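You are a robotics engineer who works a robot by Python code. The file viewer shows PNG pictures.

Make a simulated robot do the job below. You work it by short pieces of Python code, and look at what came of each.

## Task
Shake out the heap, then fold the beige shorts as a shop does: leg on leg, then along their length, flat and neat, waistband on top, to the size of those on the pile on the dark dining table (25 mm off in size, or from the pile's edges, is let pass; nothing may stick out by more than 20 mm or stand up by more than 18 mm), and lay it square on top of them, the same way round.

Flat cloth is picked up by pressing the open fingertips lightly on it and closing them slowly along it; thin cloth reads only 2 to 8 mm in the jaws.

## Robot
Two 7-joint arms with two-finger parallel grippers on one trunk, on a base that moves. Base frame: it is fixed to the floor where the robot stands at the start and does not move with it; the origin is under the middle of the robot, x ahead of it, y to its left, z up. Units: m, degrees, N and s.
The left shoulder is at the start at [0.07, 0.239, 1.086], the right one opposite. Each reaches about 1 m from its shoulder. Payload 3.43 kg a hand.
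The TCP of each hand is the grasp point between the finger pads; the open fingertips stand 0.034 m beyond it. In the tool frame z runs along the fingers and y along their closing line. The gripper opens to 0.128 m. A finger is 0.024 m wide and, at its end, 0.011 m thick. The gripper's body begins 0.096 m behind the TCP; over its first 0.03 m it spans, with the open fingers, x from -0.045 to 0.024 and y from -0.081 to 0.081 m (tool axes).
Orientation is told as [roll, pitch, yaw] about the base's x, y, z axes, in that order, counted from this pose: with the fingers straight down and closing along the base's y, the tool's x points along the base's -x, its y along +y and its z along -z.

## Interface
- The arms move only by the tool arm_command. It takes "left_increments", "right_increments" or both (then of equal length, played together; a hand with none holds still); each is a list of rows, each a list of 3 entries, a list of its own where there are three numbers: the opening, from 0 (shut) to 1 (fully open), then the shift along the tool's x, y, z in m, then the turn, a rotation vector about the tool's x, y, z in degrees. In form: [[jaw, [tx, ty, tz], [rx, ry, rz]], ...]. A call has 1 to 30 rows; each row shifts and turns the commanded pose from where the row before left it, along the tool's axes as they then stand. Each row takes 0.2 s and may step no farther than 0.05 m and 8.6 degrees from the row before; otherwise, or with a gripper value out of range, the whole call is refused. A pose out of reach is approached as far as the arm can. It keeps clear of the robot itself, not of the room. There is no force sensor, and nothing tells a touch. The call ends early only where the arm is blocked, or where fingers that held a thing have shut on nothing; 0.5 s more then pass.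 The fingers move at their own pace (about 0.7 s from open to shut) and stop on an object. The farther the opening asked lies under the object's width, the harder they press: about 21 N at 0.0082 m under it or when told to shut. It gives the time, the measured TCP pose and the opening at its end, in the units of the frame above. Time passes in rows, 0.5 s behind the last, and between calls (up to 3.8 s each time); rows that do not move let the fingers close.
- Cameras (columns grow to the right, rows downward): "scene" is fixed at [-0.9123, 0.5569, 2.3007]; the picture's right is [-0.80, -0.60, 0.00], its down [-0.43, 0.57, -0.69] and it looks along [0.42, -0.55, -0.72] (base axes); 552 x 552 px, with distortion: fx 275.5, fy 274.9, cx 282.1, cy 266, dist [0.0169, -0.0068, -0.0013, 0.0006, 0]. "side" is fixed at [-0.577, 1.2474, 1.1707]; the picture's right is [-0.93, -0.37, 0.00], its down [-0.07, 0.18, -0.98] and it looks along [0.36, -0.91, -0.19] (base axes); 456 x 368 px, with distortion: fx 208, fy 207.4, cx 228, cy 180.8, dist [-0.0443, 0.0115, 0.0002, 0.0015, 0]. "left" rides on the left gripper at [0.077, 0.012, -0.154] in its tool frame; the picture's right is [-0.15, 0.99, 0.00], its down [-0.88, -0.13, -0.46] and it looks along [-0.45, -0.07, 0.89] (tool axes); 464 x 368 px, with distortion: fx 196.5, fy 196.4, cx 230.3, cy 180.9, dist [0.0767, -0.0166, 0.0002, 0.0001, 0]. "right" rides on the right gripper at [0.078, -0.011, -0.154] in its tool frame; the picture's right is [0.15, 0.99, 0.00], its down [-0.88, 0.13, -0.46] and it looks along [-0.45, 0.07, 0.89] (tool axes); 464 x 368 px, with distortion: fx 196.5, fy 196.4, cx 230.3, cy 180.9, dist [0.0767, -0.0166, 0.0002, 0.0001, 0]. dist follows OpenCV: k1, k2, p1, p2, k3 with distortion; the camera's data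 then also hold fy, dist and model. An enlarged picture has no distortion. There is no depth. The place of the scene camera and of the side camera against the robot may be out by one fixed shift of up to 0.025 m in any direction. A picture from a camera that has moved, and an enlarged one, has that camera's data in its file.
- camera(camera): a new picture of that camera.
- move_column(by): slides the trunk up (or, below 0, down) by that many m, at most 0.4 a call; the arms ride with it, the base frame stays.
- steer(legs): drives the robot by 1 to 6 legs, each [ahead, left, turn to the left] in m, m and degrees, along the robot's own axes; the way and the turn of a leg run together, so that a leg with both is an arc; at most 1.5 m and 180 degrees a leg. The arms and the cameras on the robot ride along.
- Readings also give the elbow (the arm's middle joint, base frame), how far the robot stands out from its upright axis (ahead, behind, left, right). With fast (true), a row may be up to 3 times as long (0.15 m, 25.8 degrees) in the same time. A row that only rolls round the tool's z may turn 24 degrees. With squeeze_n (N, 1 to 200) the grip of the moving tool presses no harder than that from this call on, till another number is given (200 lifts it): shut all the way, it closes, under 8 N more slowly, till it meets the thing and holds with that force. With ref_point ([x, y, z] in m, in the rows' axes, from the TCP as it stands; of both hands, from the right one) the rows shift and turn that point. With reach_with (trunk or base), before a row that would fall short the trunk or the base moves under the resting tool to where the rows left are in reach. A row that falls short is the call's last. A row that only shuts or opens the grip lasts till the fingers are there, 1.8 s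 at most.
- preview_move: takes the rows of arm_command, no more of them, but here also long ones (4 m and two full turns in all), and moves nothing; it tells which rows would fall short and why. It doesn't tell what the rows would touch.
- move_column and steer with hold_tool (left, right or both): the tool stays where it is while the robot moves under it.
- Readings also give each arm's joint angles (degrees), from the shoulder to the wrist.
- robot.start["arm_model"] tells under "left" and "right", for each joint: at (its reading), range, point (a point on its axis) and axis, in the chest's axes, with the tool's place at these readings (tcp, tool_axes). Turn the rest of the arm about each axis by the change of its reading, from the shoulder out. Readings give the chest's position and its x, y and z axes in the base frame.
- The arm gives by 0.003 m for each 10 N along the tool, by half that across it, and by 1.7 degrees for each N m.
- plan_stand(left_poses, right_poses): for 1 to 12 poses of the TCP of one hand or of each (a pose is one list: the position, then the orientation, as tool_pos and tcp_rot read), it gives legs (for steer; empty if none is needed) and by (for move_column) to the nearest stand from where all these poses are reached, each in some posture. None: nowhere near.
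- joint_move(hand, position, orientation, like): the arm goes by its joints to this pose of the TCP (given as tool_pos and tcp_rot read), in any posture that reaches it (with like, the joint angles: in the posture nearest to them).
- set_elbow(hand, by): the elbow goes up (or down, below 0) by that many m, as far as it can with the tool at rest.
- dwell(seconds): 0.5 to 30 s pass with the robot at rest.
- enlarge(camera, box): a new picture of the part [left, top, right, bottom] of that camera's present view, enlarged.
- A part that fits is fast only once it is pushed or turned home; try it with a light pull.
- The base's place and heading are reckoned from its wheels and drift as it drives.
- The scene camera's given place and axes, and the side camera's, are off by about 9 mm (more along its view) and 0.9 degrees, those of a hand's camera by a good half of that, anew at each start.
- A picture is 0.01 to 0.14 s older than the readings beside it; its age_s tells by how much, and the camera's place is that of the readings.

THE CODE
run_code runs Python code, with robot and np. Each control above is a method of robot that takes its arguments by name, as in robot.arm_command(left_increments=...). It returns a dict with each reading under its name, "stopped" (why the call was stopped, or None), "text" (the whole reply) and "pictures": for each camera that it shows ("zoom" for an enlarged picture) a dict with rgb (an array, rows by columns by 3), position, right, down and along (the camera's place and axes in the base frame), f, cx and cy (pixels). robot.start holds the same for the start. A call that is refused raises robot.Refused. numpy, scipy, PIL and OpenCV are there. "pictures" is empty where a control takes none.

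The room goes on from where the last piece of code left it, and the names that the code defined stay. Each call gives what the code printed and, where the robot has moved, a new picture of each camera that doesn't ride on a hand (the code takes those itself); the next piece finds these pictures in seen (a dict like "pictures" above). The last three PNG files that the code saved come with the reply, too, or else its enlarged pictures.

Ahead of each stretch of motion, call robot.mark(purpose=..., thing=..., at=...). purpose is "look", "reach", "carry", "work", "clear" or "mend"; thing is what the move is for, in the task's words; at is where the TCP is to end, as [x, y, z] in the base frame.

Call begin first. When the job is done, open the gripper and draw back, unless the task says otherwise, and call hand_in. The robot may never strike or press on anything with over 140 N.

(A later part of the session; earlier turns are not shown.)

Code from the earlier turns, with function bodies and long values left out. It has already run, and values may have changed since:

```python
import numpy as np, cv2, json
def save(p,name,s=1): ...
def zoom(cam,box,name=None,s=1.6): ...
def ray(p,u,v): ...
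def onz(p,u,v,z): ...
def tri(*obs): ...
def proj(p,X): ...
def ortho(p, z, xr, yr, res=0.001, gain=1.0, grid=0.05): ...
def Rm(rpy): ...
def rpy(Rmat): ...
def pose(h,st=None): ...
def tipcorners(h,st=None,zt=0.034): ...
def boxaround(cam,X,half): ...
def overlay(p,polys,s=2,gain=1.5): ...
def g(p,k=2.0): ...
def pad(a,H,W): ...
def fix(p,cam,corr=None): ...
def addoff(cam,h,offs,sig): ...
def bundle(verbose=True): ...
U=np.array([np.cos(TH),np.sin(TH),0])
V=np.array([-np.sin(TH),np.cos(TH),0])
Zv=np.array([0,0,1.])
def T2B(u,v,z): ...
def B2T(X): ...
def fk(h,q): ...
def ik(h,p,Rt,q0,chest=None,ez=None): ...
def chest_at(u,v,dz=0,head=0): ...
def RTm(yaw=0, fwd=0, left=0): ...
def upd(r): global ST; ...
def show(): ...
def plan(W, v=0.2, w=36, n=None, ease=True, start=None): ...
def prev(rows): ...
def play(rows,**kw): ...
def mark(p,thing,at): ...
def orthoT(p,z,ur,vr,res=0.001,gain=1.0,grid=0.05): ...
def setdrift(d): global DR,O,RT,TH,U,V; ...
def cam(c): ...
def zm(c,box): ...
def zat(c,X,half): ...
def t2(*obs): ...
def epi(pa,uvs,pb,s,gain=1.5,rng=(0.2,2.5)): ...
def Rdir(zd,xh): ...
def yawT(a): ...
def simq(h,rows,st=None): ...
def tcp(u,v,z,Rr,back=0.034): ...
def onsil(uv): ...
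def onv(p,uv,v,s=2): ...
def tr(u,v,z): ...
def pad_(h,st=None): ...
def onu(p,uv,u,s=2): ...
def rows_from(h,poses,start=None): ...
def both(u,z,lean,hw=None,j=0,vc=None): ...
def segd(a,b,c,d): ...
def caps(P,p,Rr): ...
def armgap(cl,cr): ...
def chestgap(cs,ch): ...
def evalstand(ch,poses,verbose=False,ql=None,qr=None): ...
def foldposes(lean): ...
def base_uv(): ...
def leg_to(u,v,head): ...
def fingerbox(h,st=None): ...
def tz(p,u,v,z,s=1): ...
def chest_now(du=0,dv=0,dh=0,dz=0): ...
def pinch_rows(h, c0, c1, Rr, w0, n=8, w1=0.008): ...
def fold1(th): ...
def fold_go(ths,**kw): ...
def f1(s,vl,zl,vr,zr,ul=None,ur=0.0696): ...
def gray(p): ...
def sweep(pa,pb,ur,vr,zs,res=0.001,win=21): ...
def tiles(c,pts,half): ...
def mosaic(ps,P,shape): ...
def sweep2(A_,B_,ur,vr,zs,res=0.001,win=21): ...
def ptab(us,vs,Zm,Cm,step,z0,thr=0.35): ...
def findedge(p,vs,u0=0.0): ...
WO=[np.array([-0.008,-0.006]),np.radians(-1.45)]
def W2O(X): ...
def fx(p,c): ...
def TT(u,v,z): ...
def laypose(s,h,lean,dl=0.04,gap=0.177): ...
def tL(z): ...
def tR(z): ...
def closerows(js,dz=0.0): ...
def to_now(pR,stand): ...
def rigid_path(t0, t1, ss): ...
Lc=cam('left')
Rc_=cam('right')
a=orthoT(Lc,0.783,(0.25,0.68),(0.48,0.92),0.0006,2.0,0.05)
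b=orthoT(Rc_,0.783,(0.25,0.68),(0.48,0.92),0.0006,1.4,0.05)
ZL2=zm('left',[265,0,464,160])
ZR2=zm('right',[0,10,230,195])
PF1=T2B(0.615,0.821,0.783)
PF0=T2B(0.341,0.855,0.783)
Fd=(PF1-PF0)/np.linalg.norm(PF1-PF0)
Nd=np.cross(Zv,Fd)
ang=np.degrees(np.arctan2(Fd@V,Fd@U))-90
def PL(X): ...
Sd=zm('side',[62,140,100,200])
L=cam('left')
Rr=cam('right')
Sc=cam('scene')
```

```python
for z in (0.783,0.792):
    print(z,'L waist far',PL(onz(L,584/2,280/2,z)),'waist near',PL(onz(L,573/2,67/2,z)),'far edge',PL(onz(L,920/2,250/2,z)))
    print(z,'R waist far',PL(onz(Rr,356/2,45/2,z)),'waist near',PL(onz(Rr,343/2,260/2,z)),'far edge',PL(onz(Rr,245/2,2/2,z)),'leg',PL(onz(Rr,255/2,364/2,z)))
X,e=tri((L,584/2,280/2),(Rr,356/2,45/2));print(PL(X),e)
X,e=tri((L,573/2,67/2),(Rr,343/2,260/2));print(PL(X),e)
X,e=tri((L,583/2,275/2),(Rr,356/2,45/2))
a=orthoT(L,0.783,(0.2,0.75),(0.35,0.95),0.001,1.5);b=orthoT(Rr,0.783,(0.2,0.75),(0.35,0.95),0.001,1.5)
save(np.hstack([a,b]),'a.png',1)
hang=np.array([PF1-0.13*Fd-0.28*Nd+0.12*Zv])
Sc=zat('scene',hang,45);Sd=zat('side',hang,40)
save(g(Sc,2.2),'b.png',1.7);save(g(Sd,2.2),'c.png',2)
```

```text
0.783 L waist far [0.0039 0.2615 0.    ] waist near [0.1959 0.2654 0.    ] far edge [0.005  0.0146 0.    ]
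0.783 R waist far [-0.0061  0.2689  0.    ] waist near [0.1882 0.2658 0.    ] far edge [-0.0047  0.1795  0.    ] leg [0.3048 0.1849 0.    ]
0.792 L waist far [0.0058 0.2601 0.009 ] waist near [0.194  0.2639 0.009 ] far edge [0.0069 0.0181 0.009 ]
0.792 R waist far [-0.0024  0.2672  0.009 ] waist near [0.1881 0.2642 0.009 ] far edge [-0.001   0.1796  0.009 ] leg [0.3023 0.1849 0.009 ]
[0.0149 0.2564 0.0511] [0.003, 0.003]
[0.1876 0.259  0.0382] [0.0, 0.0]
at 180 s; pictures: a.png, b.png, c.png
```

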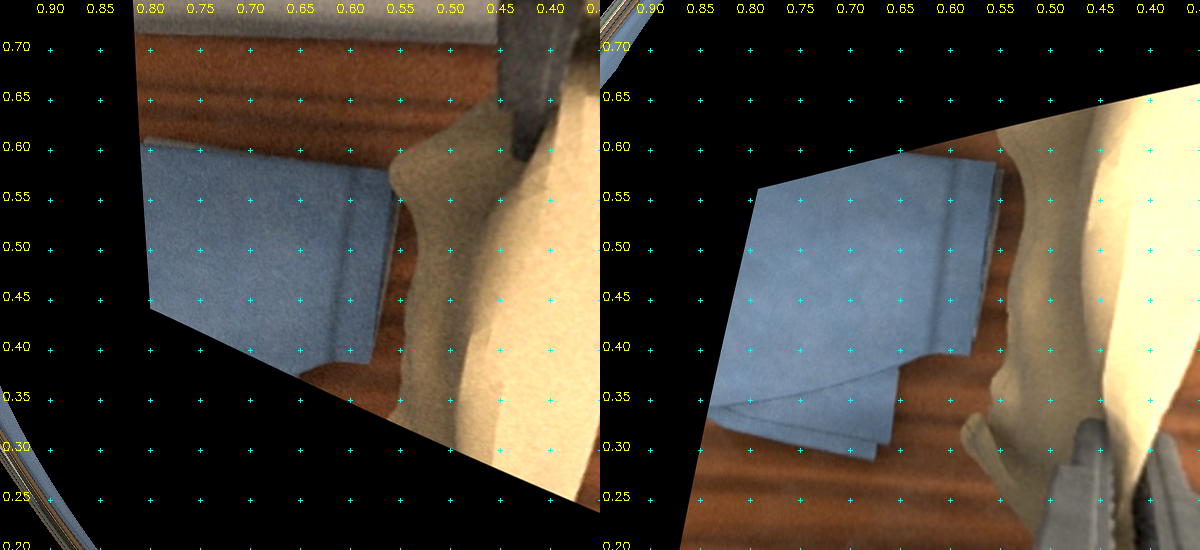

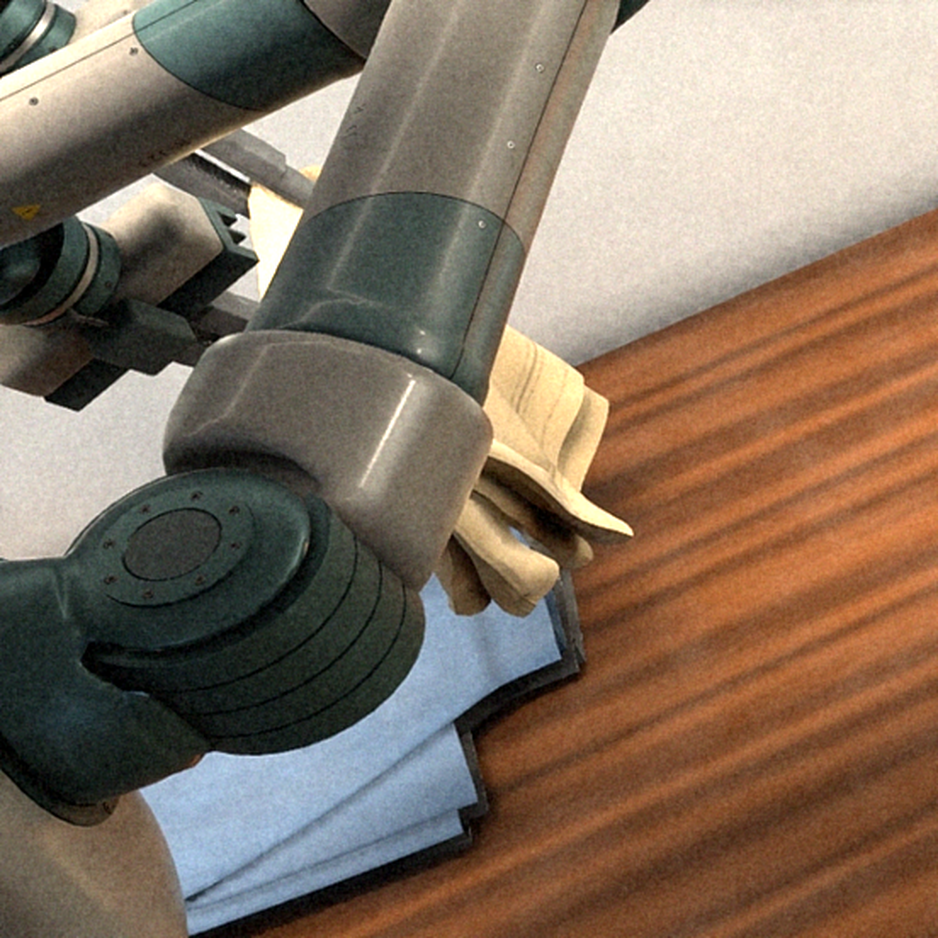

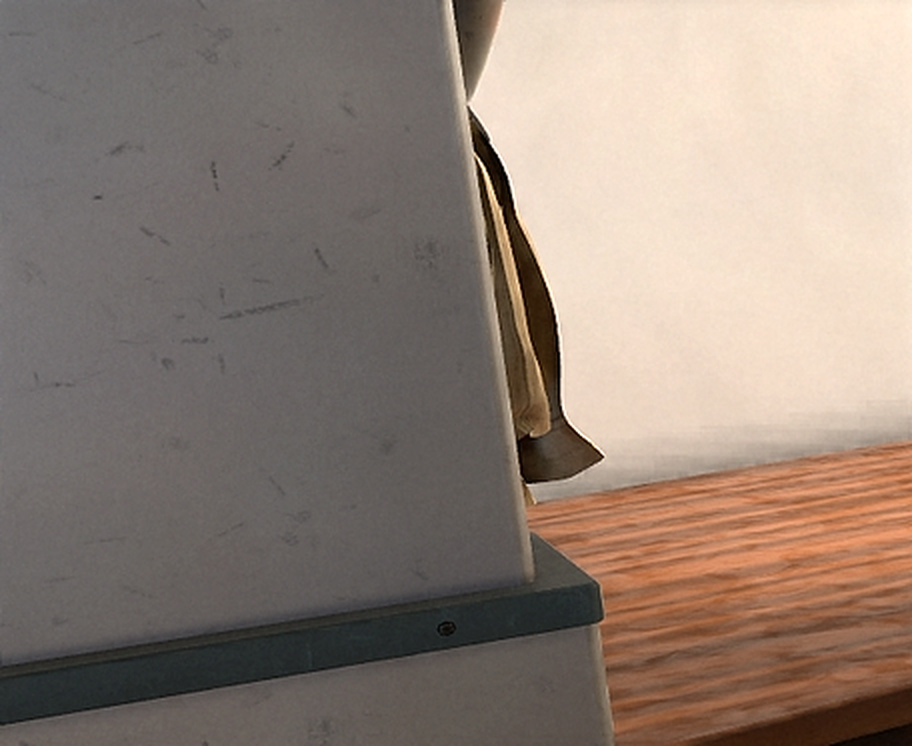

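```python
def Wl(wps,j=None):
    W={'left':[],'right':[]}
    for a in wps:
        l,r=laypose(*a); W['left'].append((l[0],l[1],j)); W['right'].append((r[0],r[1],j))
    return W
rows=plan(Wl([(0.28,0.2,24),(0.24,0.145,25)]),v=0.1)
r=prev(rows)
if 'every row is in reach' in r['text']:
    mark('carry','beige shorts',laypose(0.045,0.012,35)[1][0])
    r=play(rows); show(r)
    L=cam('left');Rr=cam('right');Sc=zat('scene',np.array([PF1-0.15*Fd-0.25*Nd+0.03*Zv]),40)
    save(g(L,1.5),'a.png',2);save(g(Rr,1.3),'b.png',2);save(g(Sc,2.2),'c.png',1.7)
```

```text
9 rows; every row is in reach
Traceback (most recent call last):
  File "code78", line 10, in <module>
    r=play(rows); show(r)
                  ~~~~^^^
TypeError: show() takes 0 positional arguments but 1 was given
at 182 s; pictures: scene, side
```

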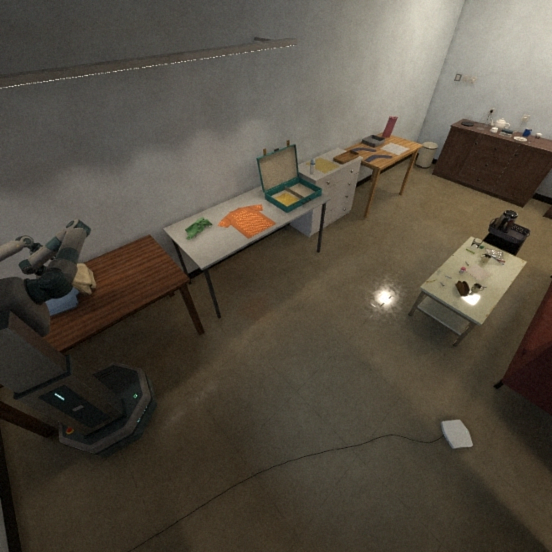

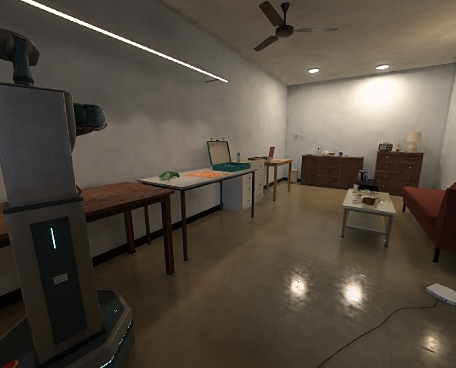

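```python
show()
def look3(X=None,half=40):
    global L,Rr,Sc
    L=cam('left');Rr=cam('right');Sc=zat('scene',np.array([PF1-0.15*Fd-0.25*Nd+0.03*Zv]) if X is None else X,half)
    save(g(L,1.5),'a.png',2);save(g(Rr,1.3),'b.png',2);save(g(Sc,2.2),'c.png',1.7)
look3()
```

```text
left uvz [0.55   0.6014 0.9584] xyz [1.1105, 0.3354, 0.9584] [-25.1, 5.2, -21.2] w 0.0112 q [80.6, -0.4, -90.9, 49.2, -76.1, 66.8, -131.8]
right uvz [0.3639 0.624  0.9576] xyz [0.9329, 0.3952, 0.9576] [25.9, 12.5, 167.1] w 0.0082 q [92.7, 21.5, -114.1, 118.9, -111.9, 94.6, 92.6]
t 182.5 base [0.5025, 0.75, -23.6] chest [0.508, 0.7434, 1.2889] stopped None
at 182 s; pictures: a.png, b.png, c.png
```

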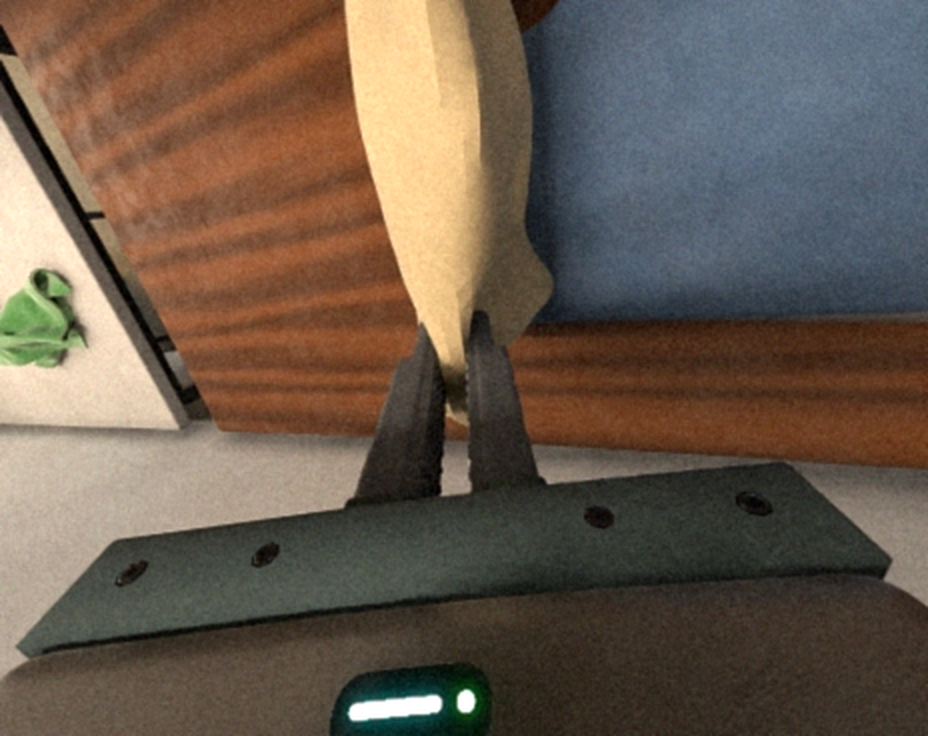

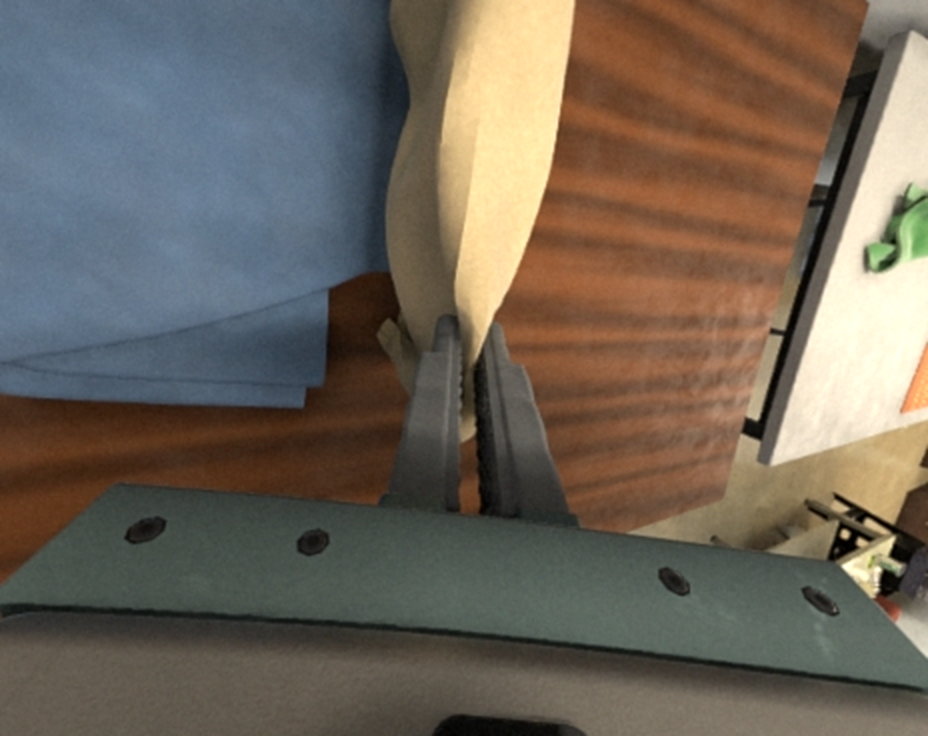

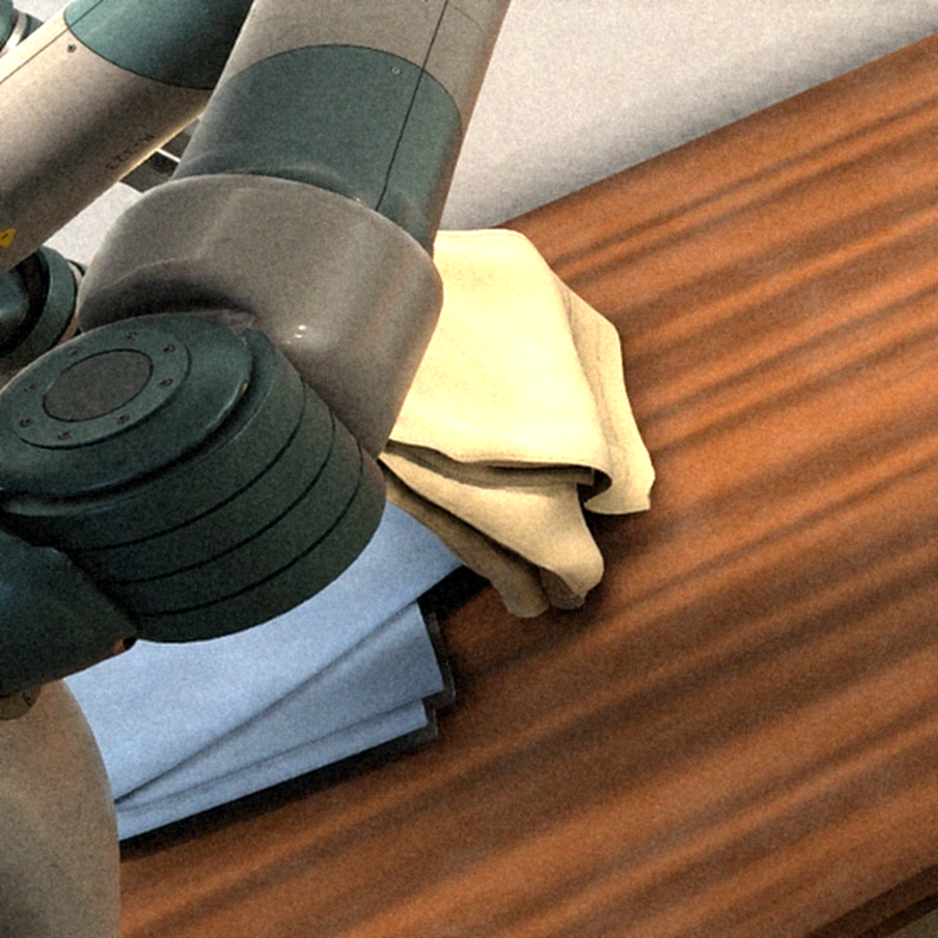

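```python
X=np.array([PF1-0.17*Fd-0.31*Nd+0.0*Zv])
Sz=zat('scene',X,20); save(g(Sz,2.0),'a.png',1.7)
for nm,(x,y) in dict(wc=(648,510),wc2=(620,335),top=(600,470),leg1=(575,605),leg2=(520,615),bulge=(520,232)).items():
    print(nm,[PL(onz(Sc,x/1.7,y/1.7,z)) for z in (0.76,0.783,0.82)])
for nm,(x,y) in dict(hem1=(443,692),hem2=(427,725),fold=(117,803)).items(): print(nm,PL(onz(Sc,x/1.7,y/1.7,0.78)))
Rz_=zm('right',[140,60,300,230]); save(g(Rz_,1.5),'b.png',2)
Sd=zat('side',X,30); save(g(Sd,2.2),'c.png',2)
```

```text
wc [array([ 0.1902,  0.3179, -0.023 ]), array([ 0.2177,  0.3227, -0.    ]), array([0.2618, 0.3305, 0.037 ])]
wc2 [array([ 0.0191,  0.3351, -0.023 ]), array([ 0.0491,  0.3397, -0.    ]), array([0.0973, 0.3471, 0.037 ])]
top [array([ 0.137 ,  0.3007, -0.023 ]), array([ 0.1653,  0.3058, -0.    ]), array([0.2107, 0.314 , 0.037 ])]
leg1 [array([ 0.2445,  0.2664, -0.023 ]), array([ 0.2712,  0.272 , -0.    ]), array([0.314, 0.281, 0.037])]
leg2 [array([ 0.2331,  0.2383, -0.023 ]), array([ 0.2599,  0.2443, -0.    ]), array([0.303, 0.254, 0.037])]
bulge [array([-0.1238,  0.3011, -0.023 ]), array([-0.0916,  0.3062, -0.    ]), array([-0.0399,  0.3144,  0.037 ])]
hem1 [ 0.2918  0.1966 -0.003 ]
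hem2 [ 0.3124  0.1849 -0.003 ]
fold [ 0.2678  0.0344 -0.003 ]
at 182 s; pictures: a.png, b.png, c.png
```

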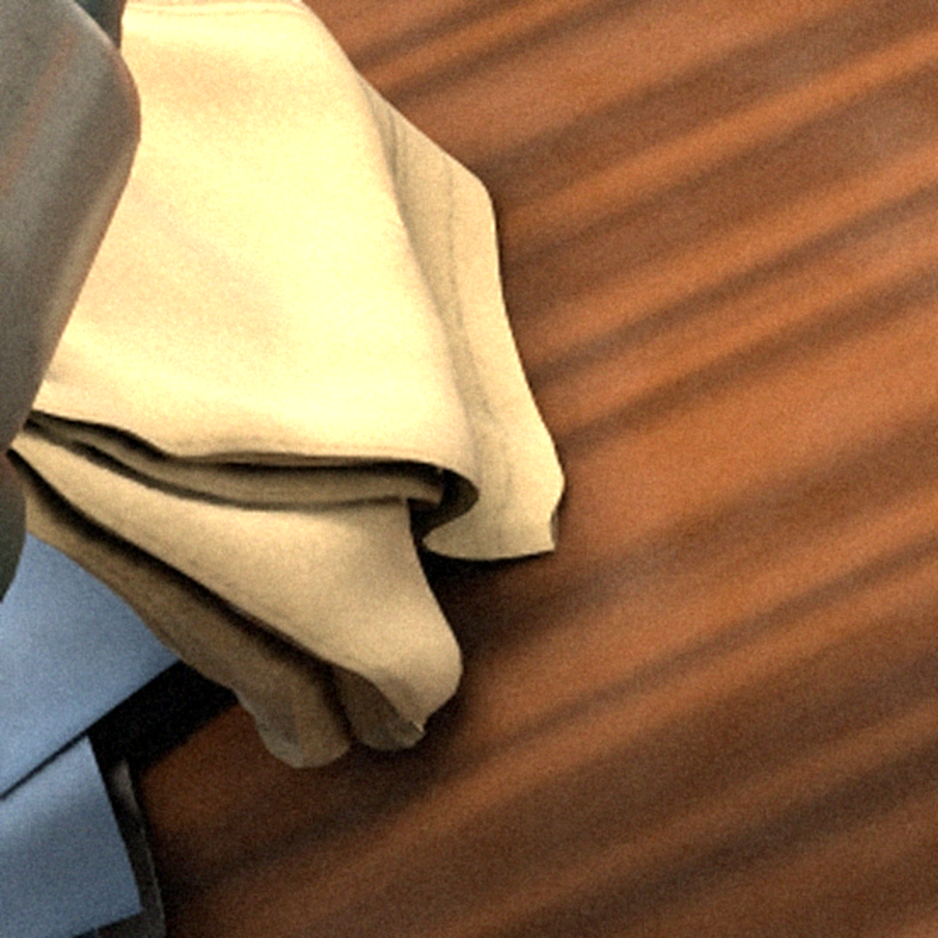

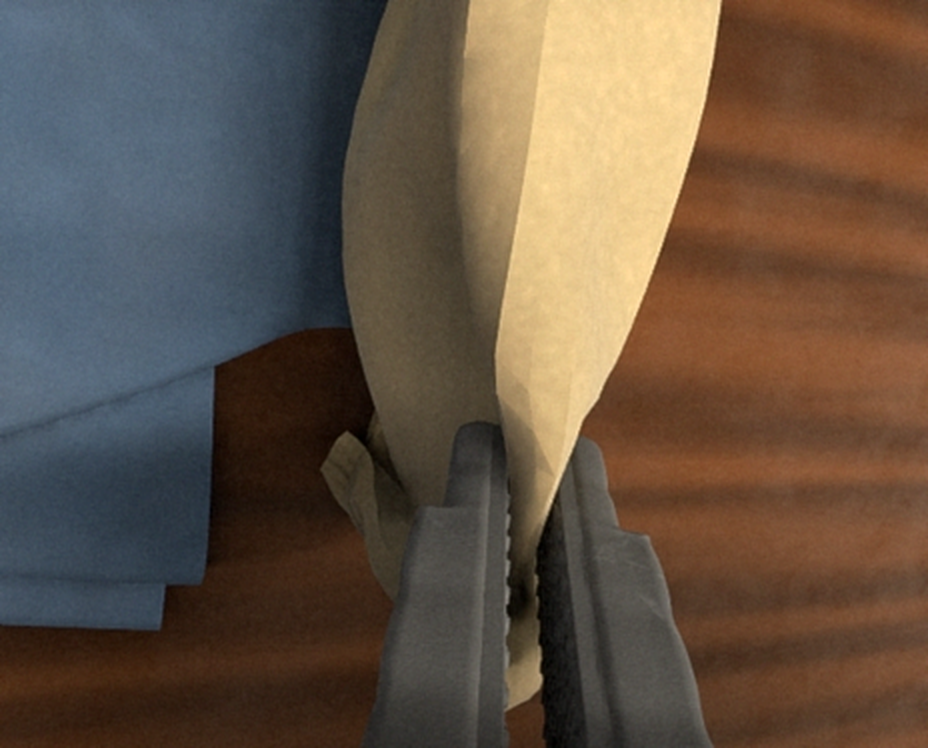

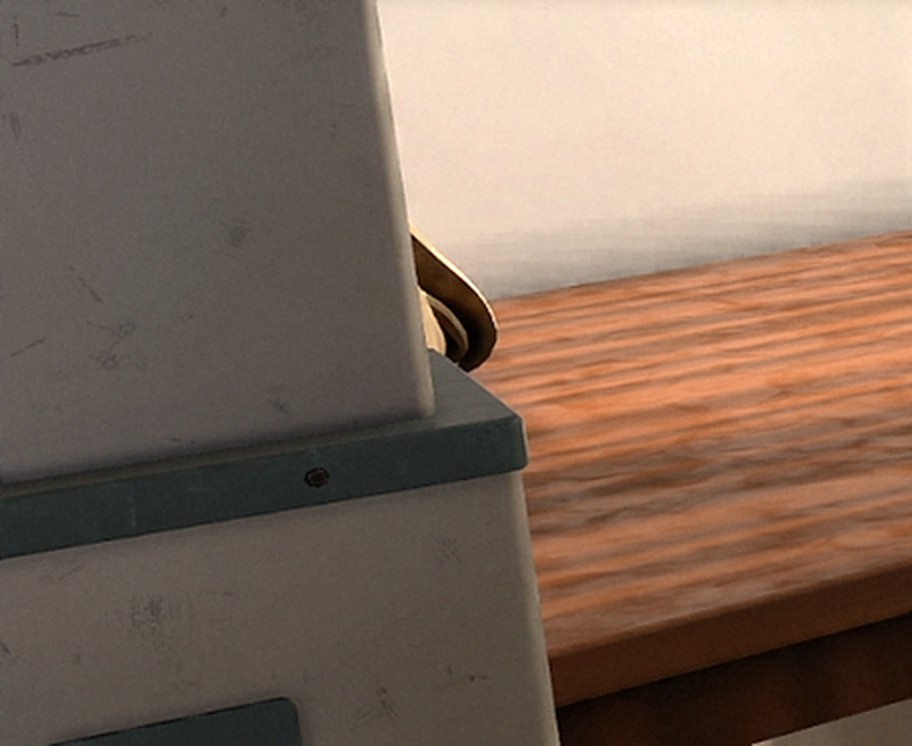

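```python
for sp in ((280,750),(265,730),(300,762)):
    X,e=tri((Sz,sp[0]/1.7,sp[1]/1.7),(Rz_,335/2,450/2)); print(PL(X),e)
print('far hem corner ray',[PL(onz(L,550/2,285/2,z)) for z in (0.783,0.8,0.82)])
rows=plan(Wl([(0.175,0.13,27)]),v=0.08)
r=prev(rows)
if 'every row is in reach' in r['text']:
    r=play(rows); show(); look3()
```

```text
[ 0.2393  0.242  -0.0099] [0.0032, 0.0032]
[ 0.2377  0.2408 -0.0025] [0.002, 0.002]
[ 0.2403  0.2442 -0.0164] [0.003, 0.003]
far hem corner ray [array([0.0324, 0.2287, 0.    ]), array([0.036 , 0.2243, 0.017 ]), array([0.0402, 0.2191, 0.037 ])]
6 rows; every row is in reach
left uvz [0.5595 0.6676 0.9441] xyz [1.1333, 0.3983, 0.9441] [-27.0, 5.4, -21.4] w 0.0112 q [78.8, 9.4, -90.2, 59.2, -76.5, 64.8, -132.5]
right uvz [0.3719 0.6902 0.9426] xyz [0.9541, 0.4584, 0.9426] [27.7, 12.6, 167.7] w 0.0082 q [89.6, 11.7, -112.7, 112.7, -110.3, 97.6, 96.0]
t 184.1 base [0.5025, 0.75, -23.7] chest [0.5085, 0.7444, 1.2888] stopped None
at 184 s; pictures: scene, side, a.png, b.png, c.png
```

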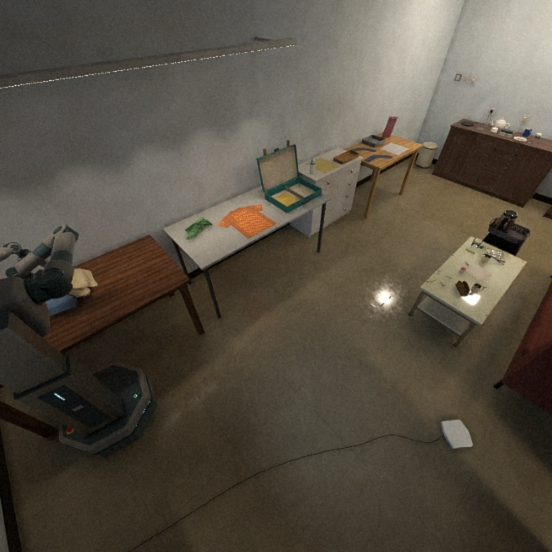

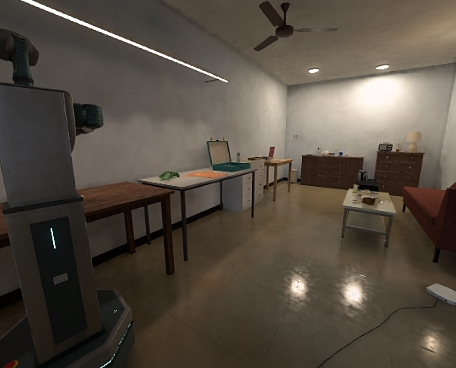

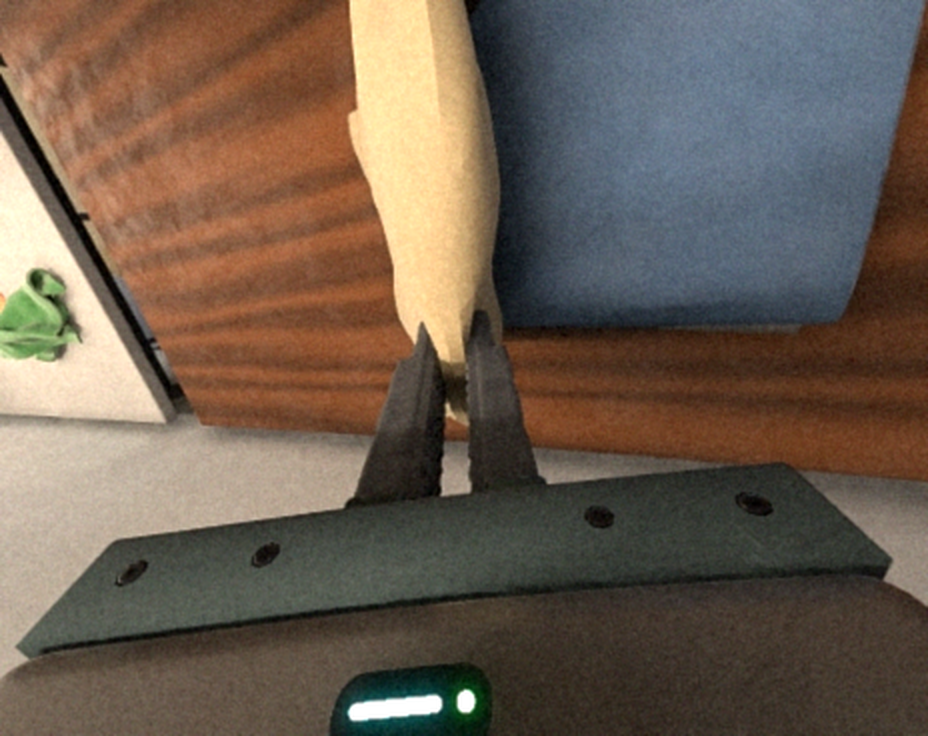

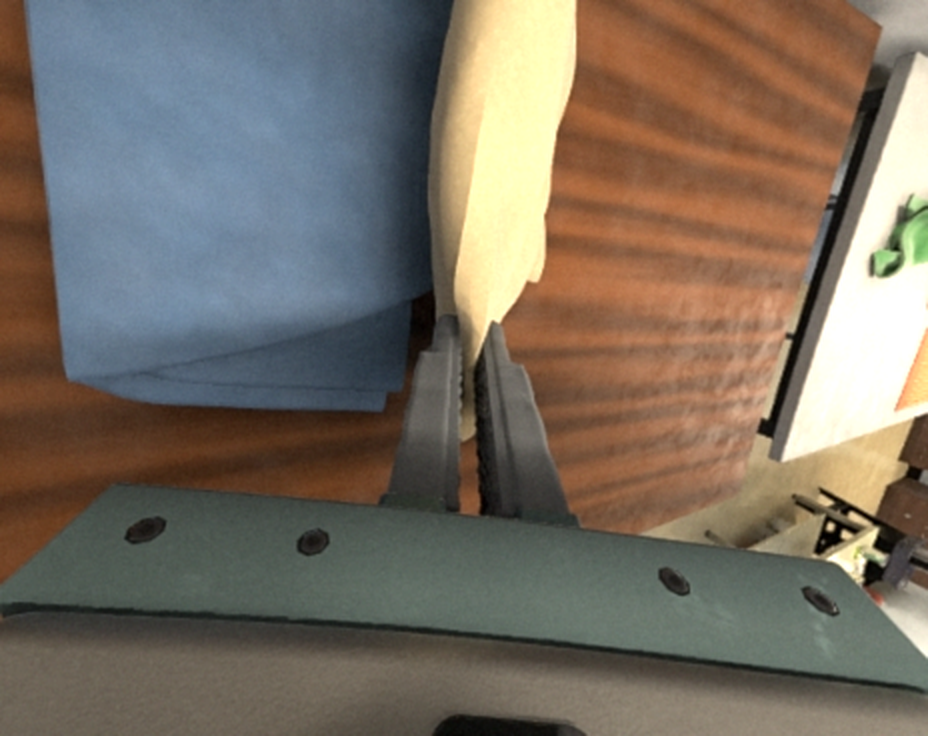

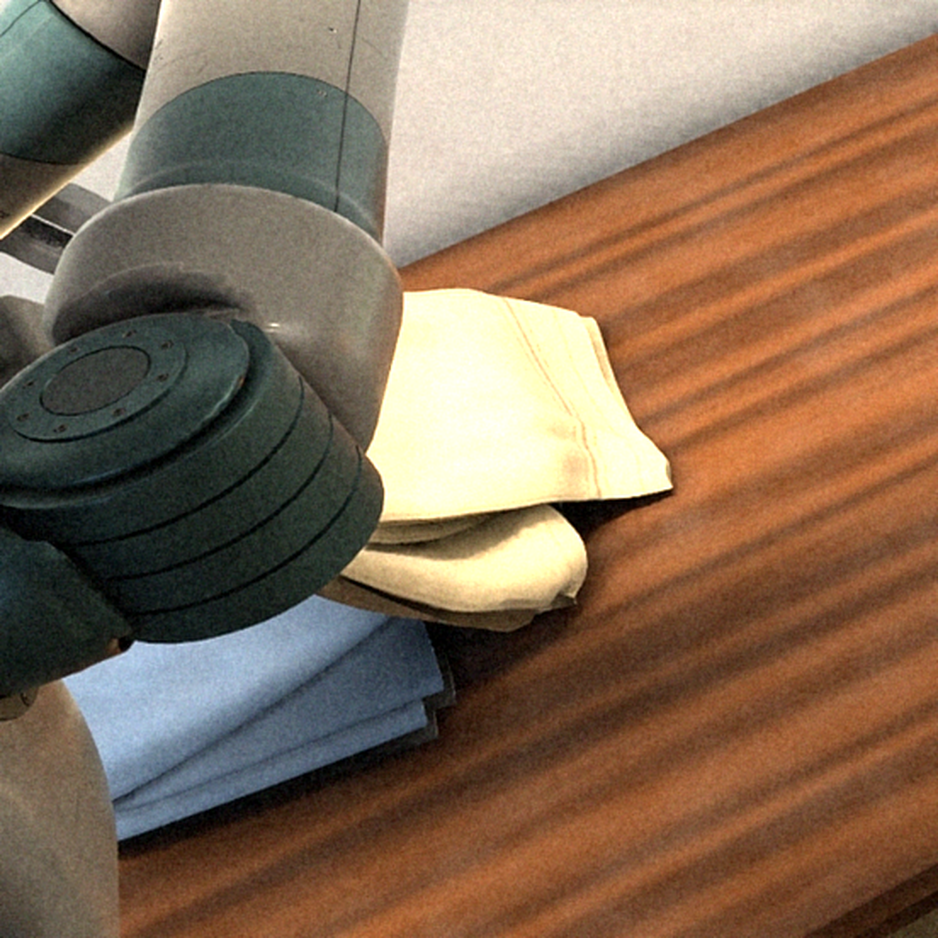

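```python
X=np.array([PF1-0.19*Fd-0.28*Nd+0.0*Zv])
Sz=zat('scene',X,16); save(g(Sz,1.7),'a.png',1.7)
for nm,(x,y) in dict(wc=(672,488),wc2=(595,318),leg1=(577,600),leg2=(525,625)).items():
    print(nm,[PL(onz(Sc,x/1.7,y/1.7,z)) for z in (0.76,0.783,0.82)])
Rz_=zm('right',[170,40,330,220]); save(g(Rz_,1.2),'b.png',2)
Lz=zm('left',[140,30,300,220]); save(g(Lz,1.5),'c.png',2)
print('fold corners L',PL(onz(L,843/2,320/2,0.783)),PL(onz(L,922/2,5/2,0.783)),' R',PL(onz(Rr,66/2,375/2,0.783)),PL(onz(Rr,28/2,5/2,0.783)))
```

```text
wc [array([ 0.1799,  0.3337, -0.023 ]), array([ 0.2075,  0.3383, -0.    ]), array([0.2519, 0.3457, 0.037 ])]
wc2 [array([-0.0072,  0.3252, -0.023 ]), array([ 0.0232,  0.3299, -0.    ]), array([0.0721, 0.3375, 0.037 ])]
leg1 [array([ 0.2411,  0.2682, -0.023 ]), array([ 0.2678,  0.2737, -0.    ]), array([0.3107, 0.2827, 0.037 ])]
leg2 [array([ 0.2432,  0.2392, -0.023 ]), array([ 0.2699,  0.2452, -0.    ]), array([0.3127, 0.2549, 0.037 ])]
fold corners L [ 0.0046 -0.0025  0.    ] [ 0.1471 -0.0053  0.    ]  R [ 0.2734 -0.0031  0.    ] [ 0.0962 -0.0042  0.    ]
at 184 s; pictures: a.png, b.png, c.png
```

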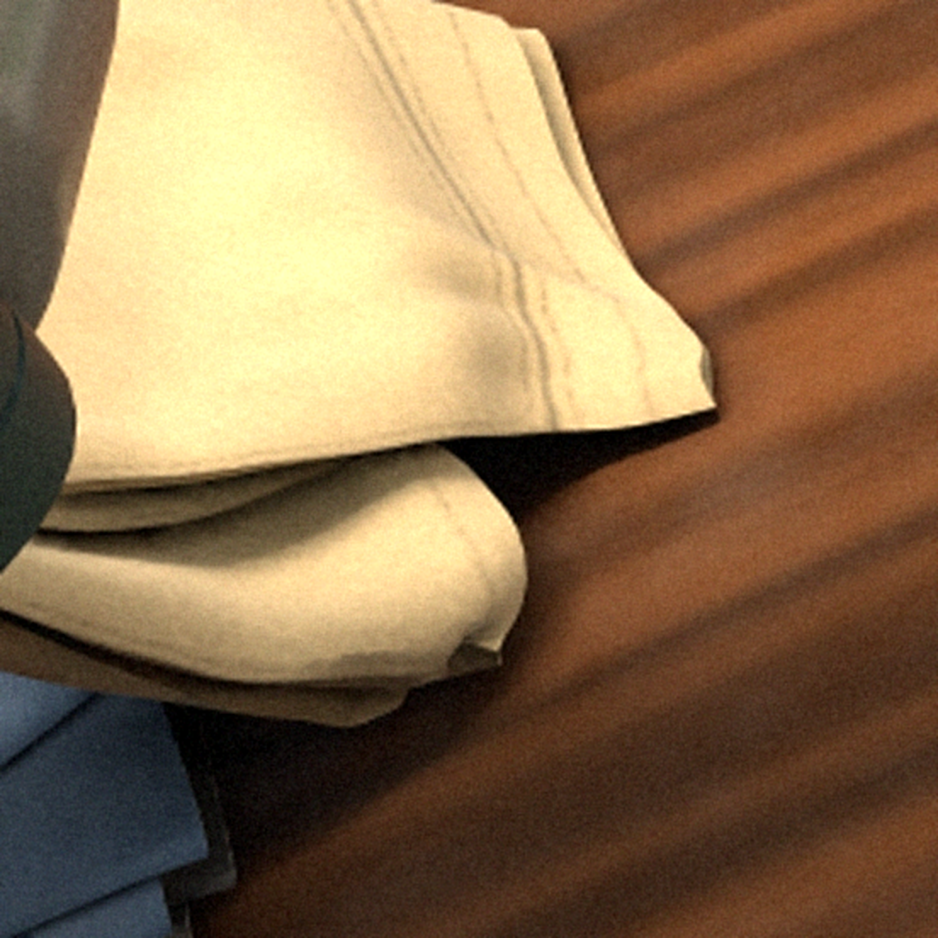

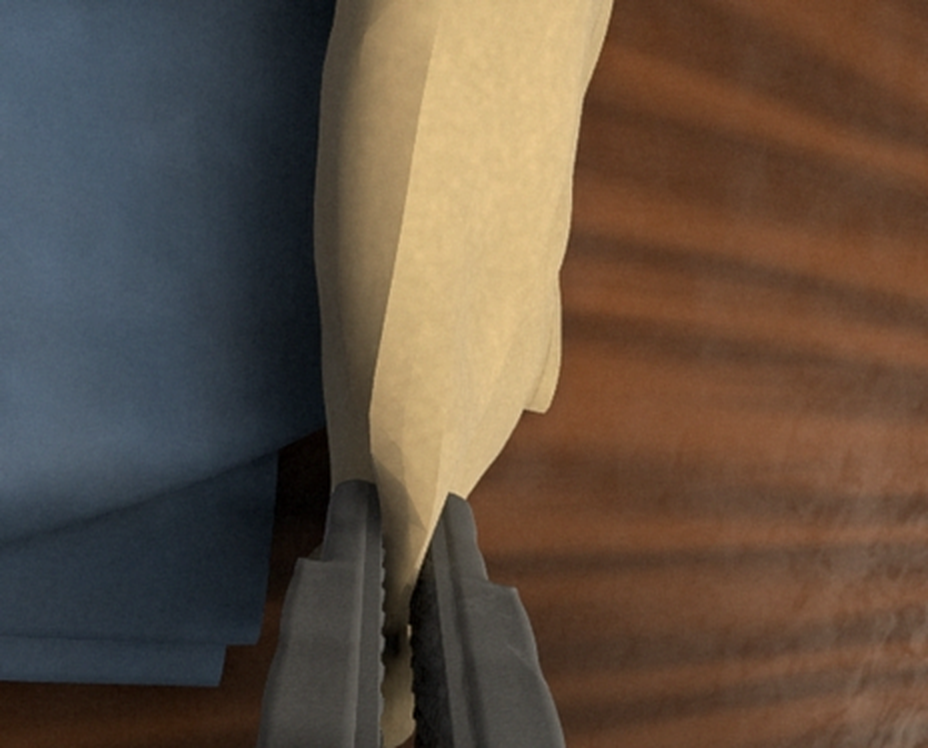

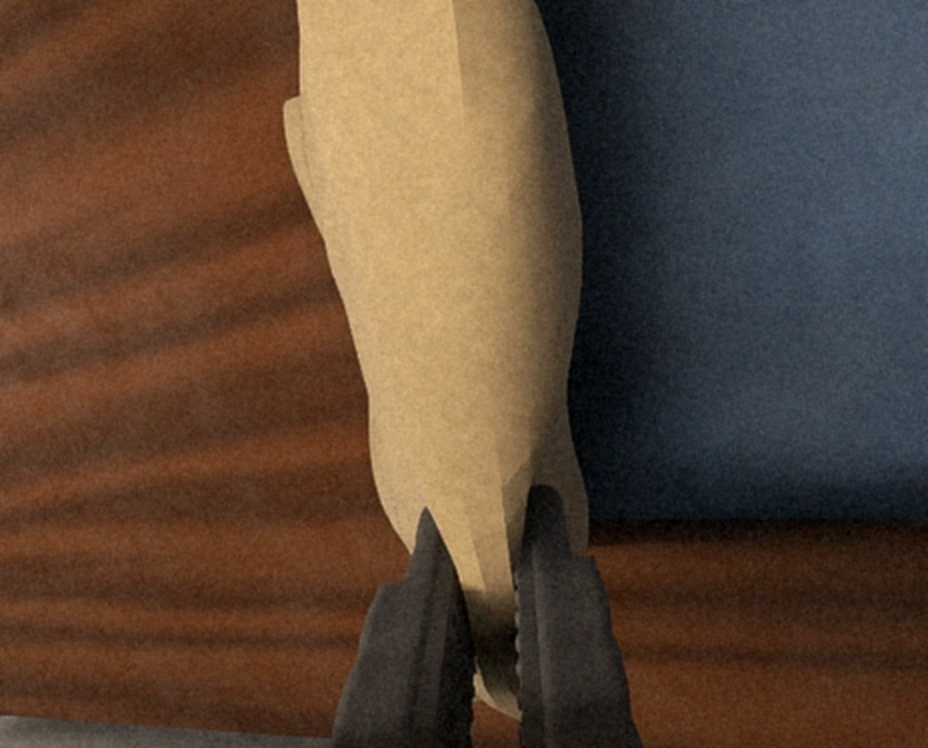

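```python
rows=plan(Wl([(0.12,0.09,30),(0.075,0.045,33)]),v=0.07)
r=prev(rows)
if 'every row is in reach' in r['text']:
    r=play(rows); show(); look3()
```

```text
11 rows; every row is in reach
left uvz [0.572  0.7694 0.8559] xyz [1.1661, 0.4954, 0.8559] [-33.2, 5.3, -22.3] w 0.0112 q [68.6, 20.4, -86.7, 60.9, -74.4, 59.8, -147.3]
right uvz [0.3843 0.7923 0.8559] xyz [0.987, 0.5559, 0.8559] [33.6, 11.8, 169.0] w 0.0082 q [79.8, -6.3, -117.4, 91.4, -111.9, 98.5, 95.4]
t 187.9 base [0.5025, 0.75, -23.6] chest [0.5086, 0.7454, 1.291] stopped None
at 188 s; pictures: scene, side, a.png, b.png, c.png
```

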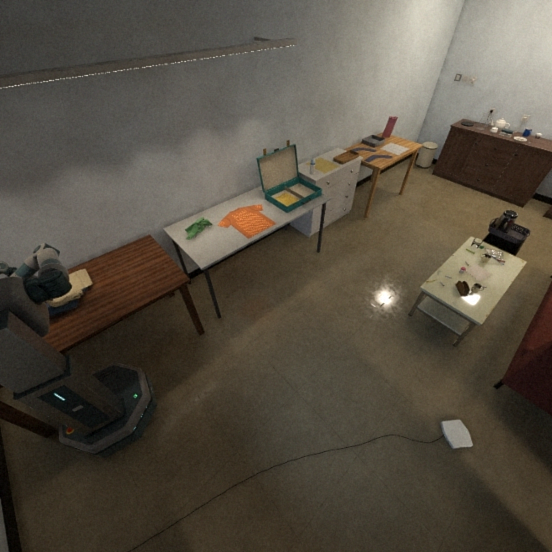

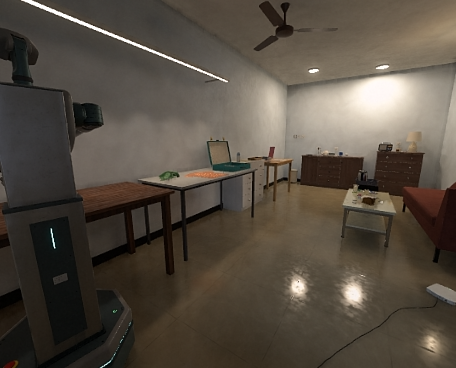

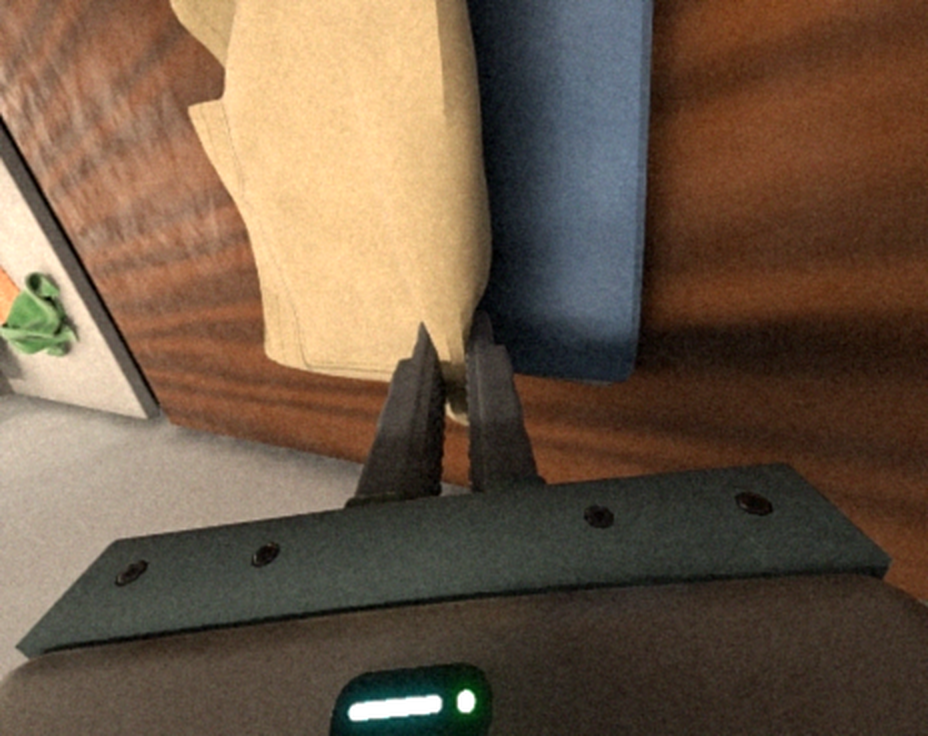

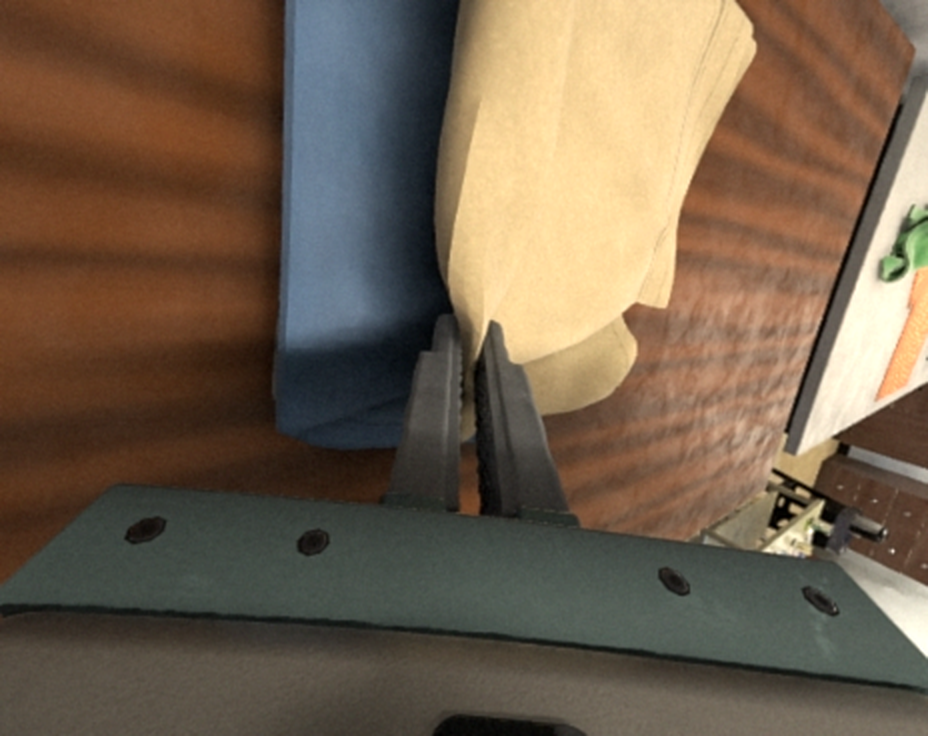

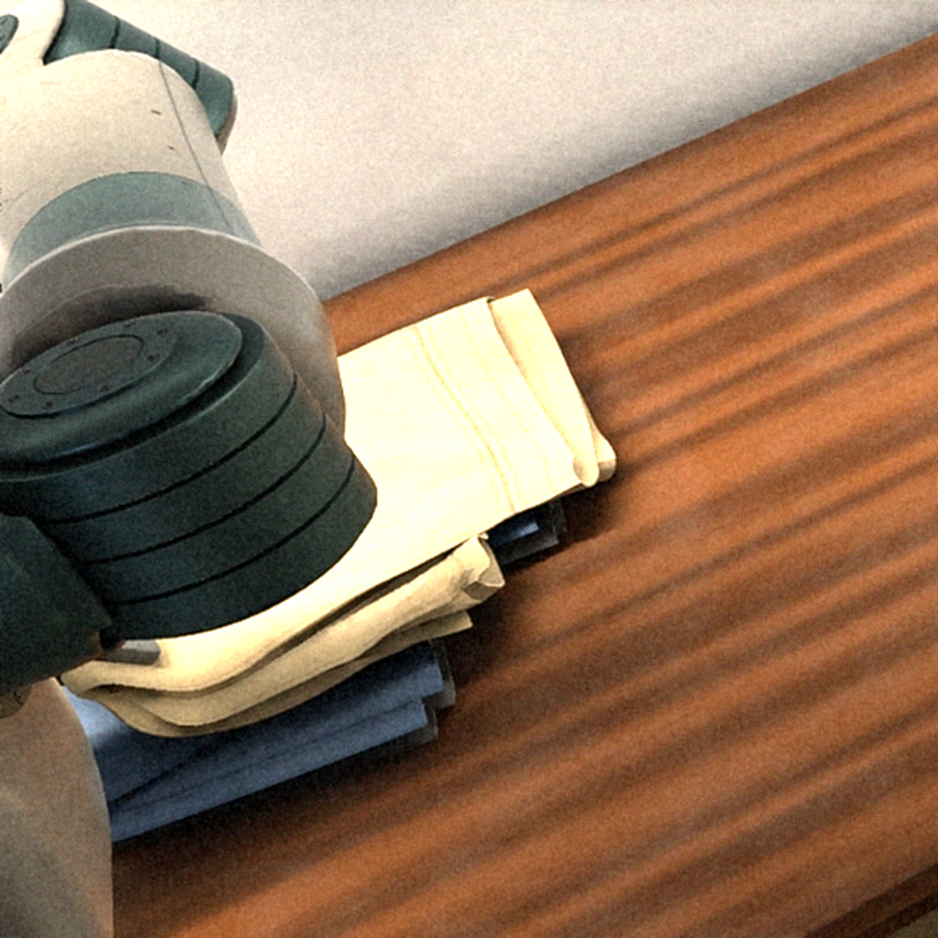

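```python
X=np.array([PF1-0.16*Fd-0.24*Nd+0.02*Zv])
Sz=zat('scene',X,24); save(g(Sz,1.5),'a.png',1.7)
Rz_=zm('right',[210,0,410,220]); save(g(Rz_,1.1),'b.png',2)
Lz=zm('left',[60,0,270,220]); save(g(Lz,1.3),'c.png',2)
X,e=tri((L,189/2,107/2),(Rr,667/2,307/2)); print('upper near waist corner',PL(X),e)
X,e=tri((L,268/2,355/2),(Rr,750/2,25/2)); print('upper far waist corner',PL(X),e)
X,e=tri((L,268/2,355/2),(Rr,756/2,45/2)); print('upper far waist corner',PL(X),e)
for nm,(x,y) in dict(upfar=(488,298),lowfar=(527,290),upnear=(592,484),lownear=(613,470),leg1=(503,583),leg2=(471,625),pilewc=(538,528)).items():
    print(nm,[PL(onz(Sc,x/1.7,y/1.7,z)) for z in (0.783,0.8,0.815)])
```

```text
upper near waist corner [0.1876 0.2827 0.0306] [0.001, 0.001]
upper far waist corner [0.0197 0.2435 0.0554] [0.0013, 0.0013]
upper far waist corner [0.0086 0.2862 0.0372] [0.0019, 0.0019]
upfar [array([-0.0377,  0.2778, -0.    ]), array([-0.0146,  0.2819,  0.017 ]), array([0.0058, 0.2855, 0.032 ])]
lowfar [array([-0.0305,  0.2995, -0.    ]), array([-0.0074,  0.3034,  0.017 ]), array([0.0129, 0.3068, 0.032 ])]
upnear [array([ 0.1747,  0.2995, -0.    ]), array([0.1954, 0.3034, 0.017 ]), array([0.2137, 0.3067, 0.032 ])]
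lownear [array([ 0.1701,  0.3123, -0.    ]), array([0.1909, 0.316 , 0.017 ]), array([0.2093, 0.3192, 0.032 ])]
leg1 [array([ 0.2273,  0.2408, -0.    ]), array([0.2475, 0.2453, 0.017 ]), array([0.2653, 0.2493, 0.032 ])]
leg2 [array([ 0.2508,  0.2196, -0.    ]), array([0.2707, 0.2243, 0.017 ]), array([0.2883, 0.2285, 0.032 ])]
pilewc [array([ 0.1932,  0.266 , -0.    ]), array([0.2137, 0.2702, 0.017 ]), array([0.2319, 0.2739, 0.032 ])]
at 188 s; pictures: a.png, b.png, c.png
```

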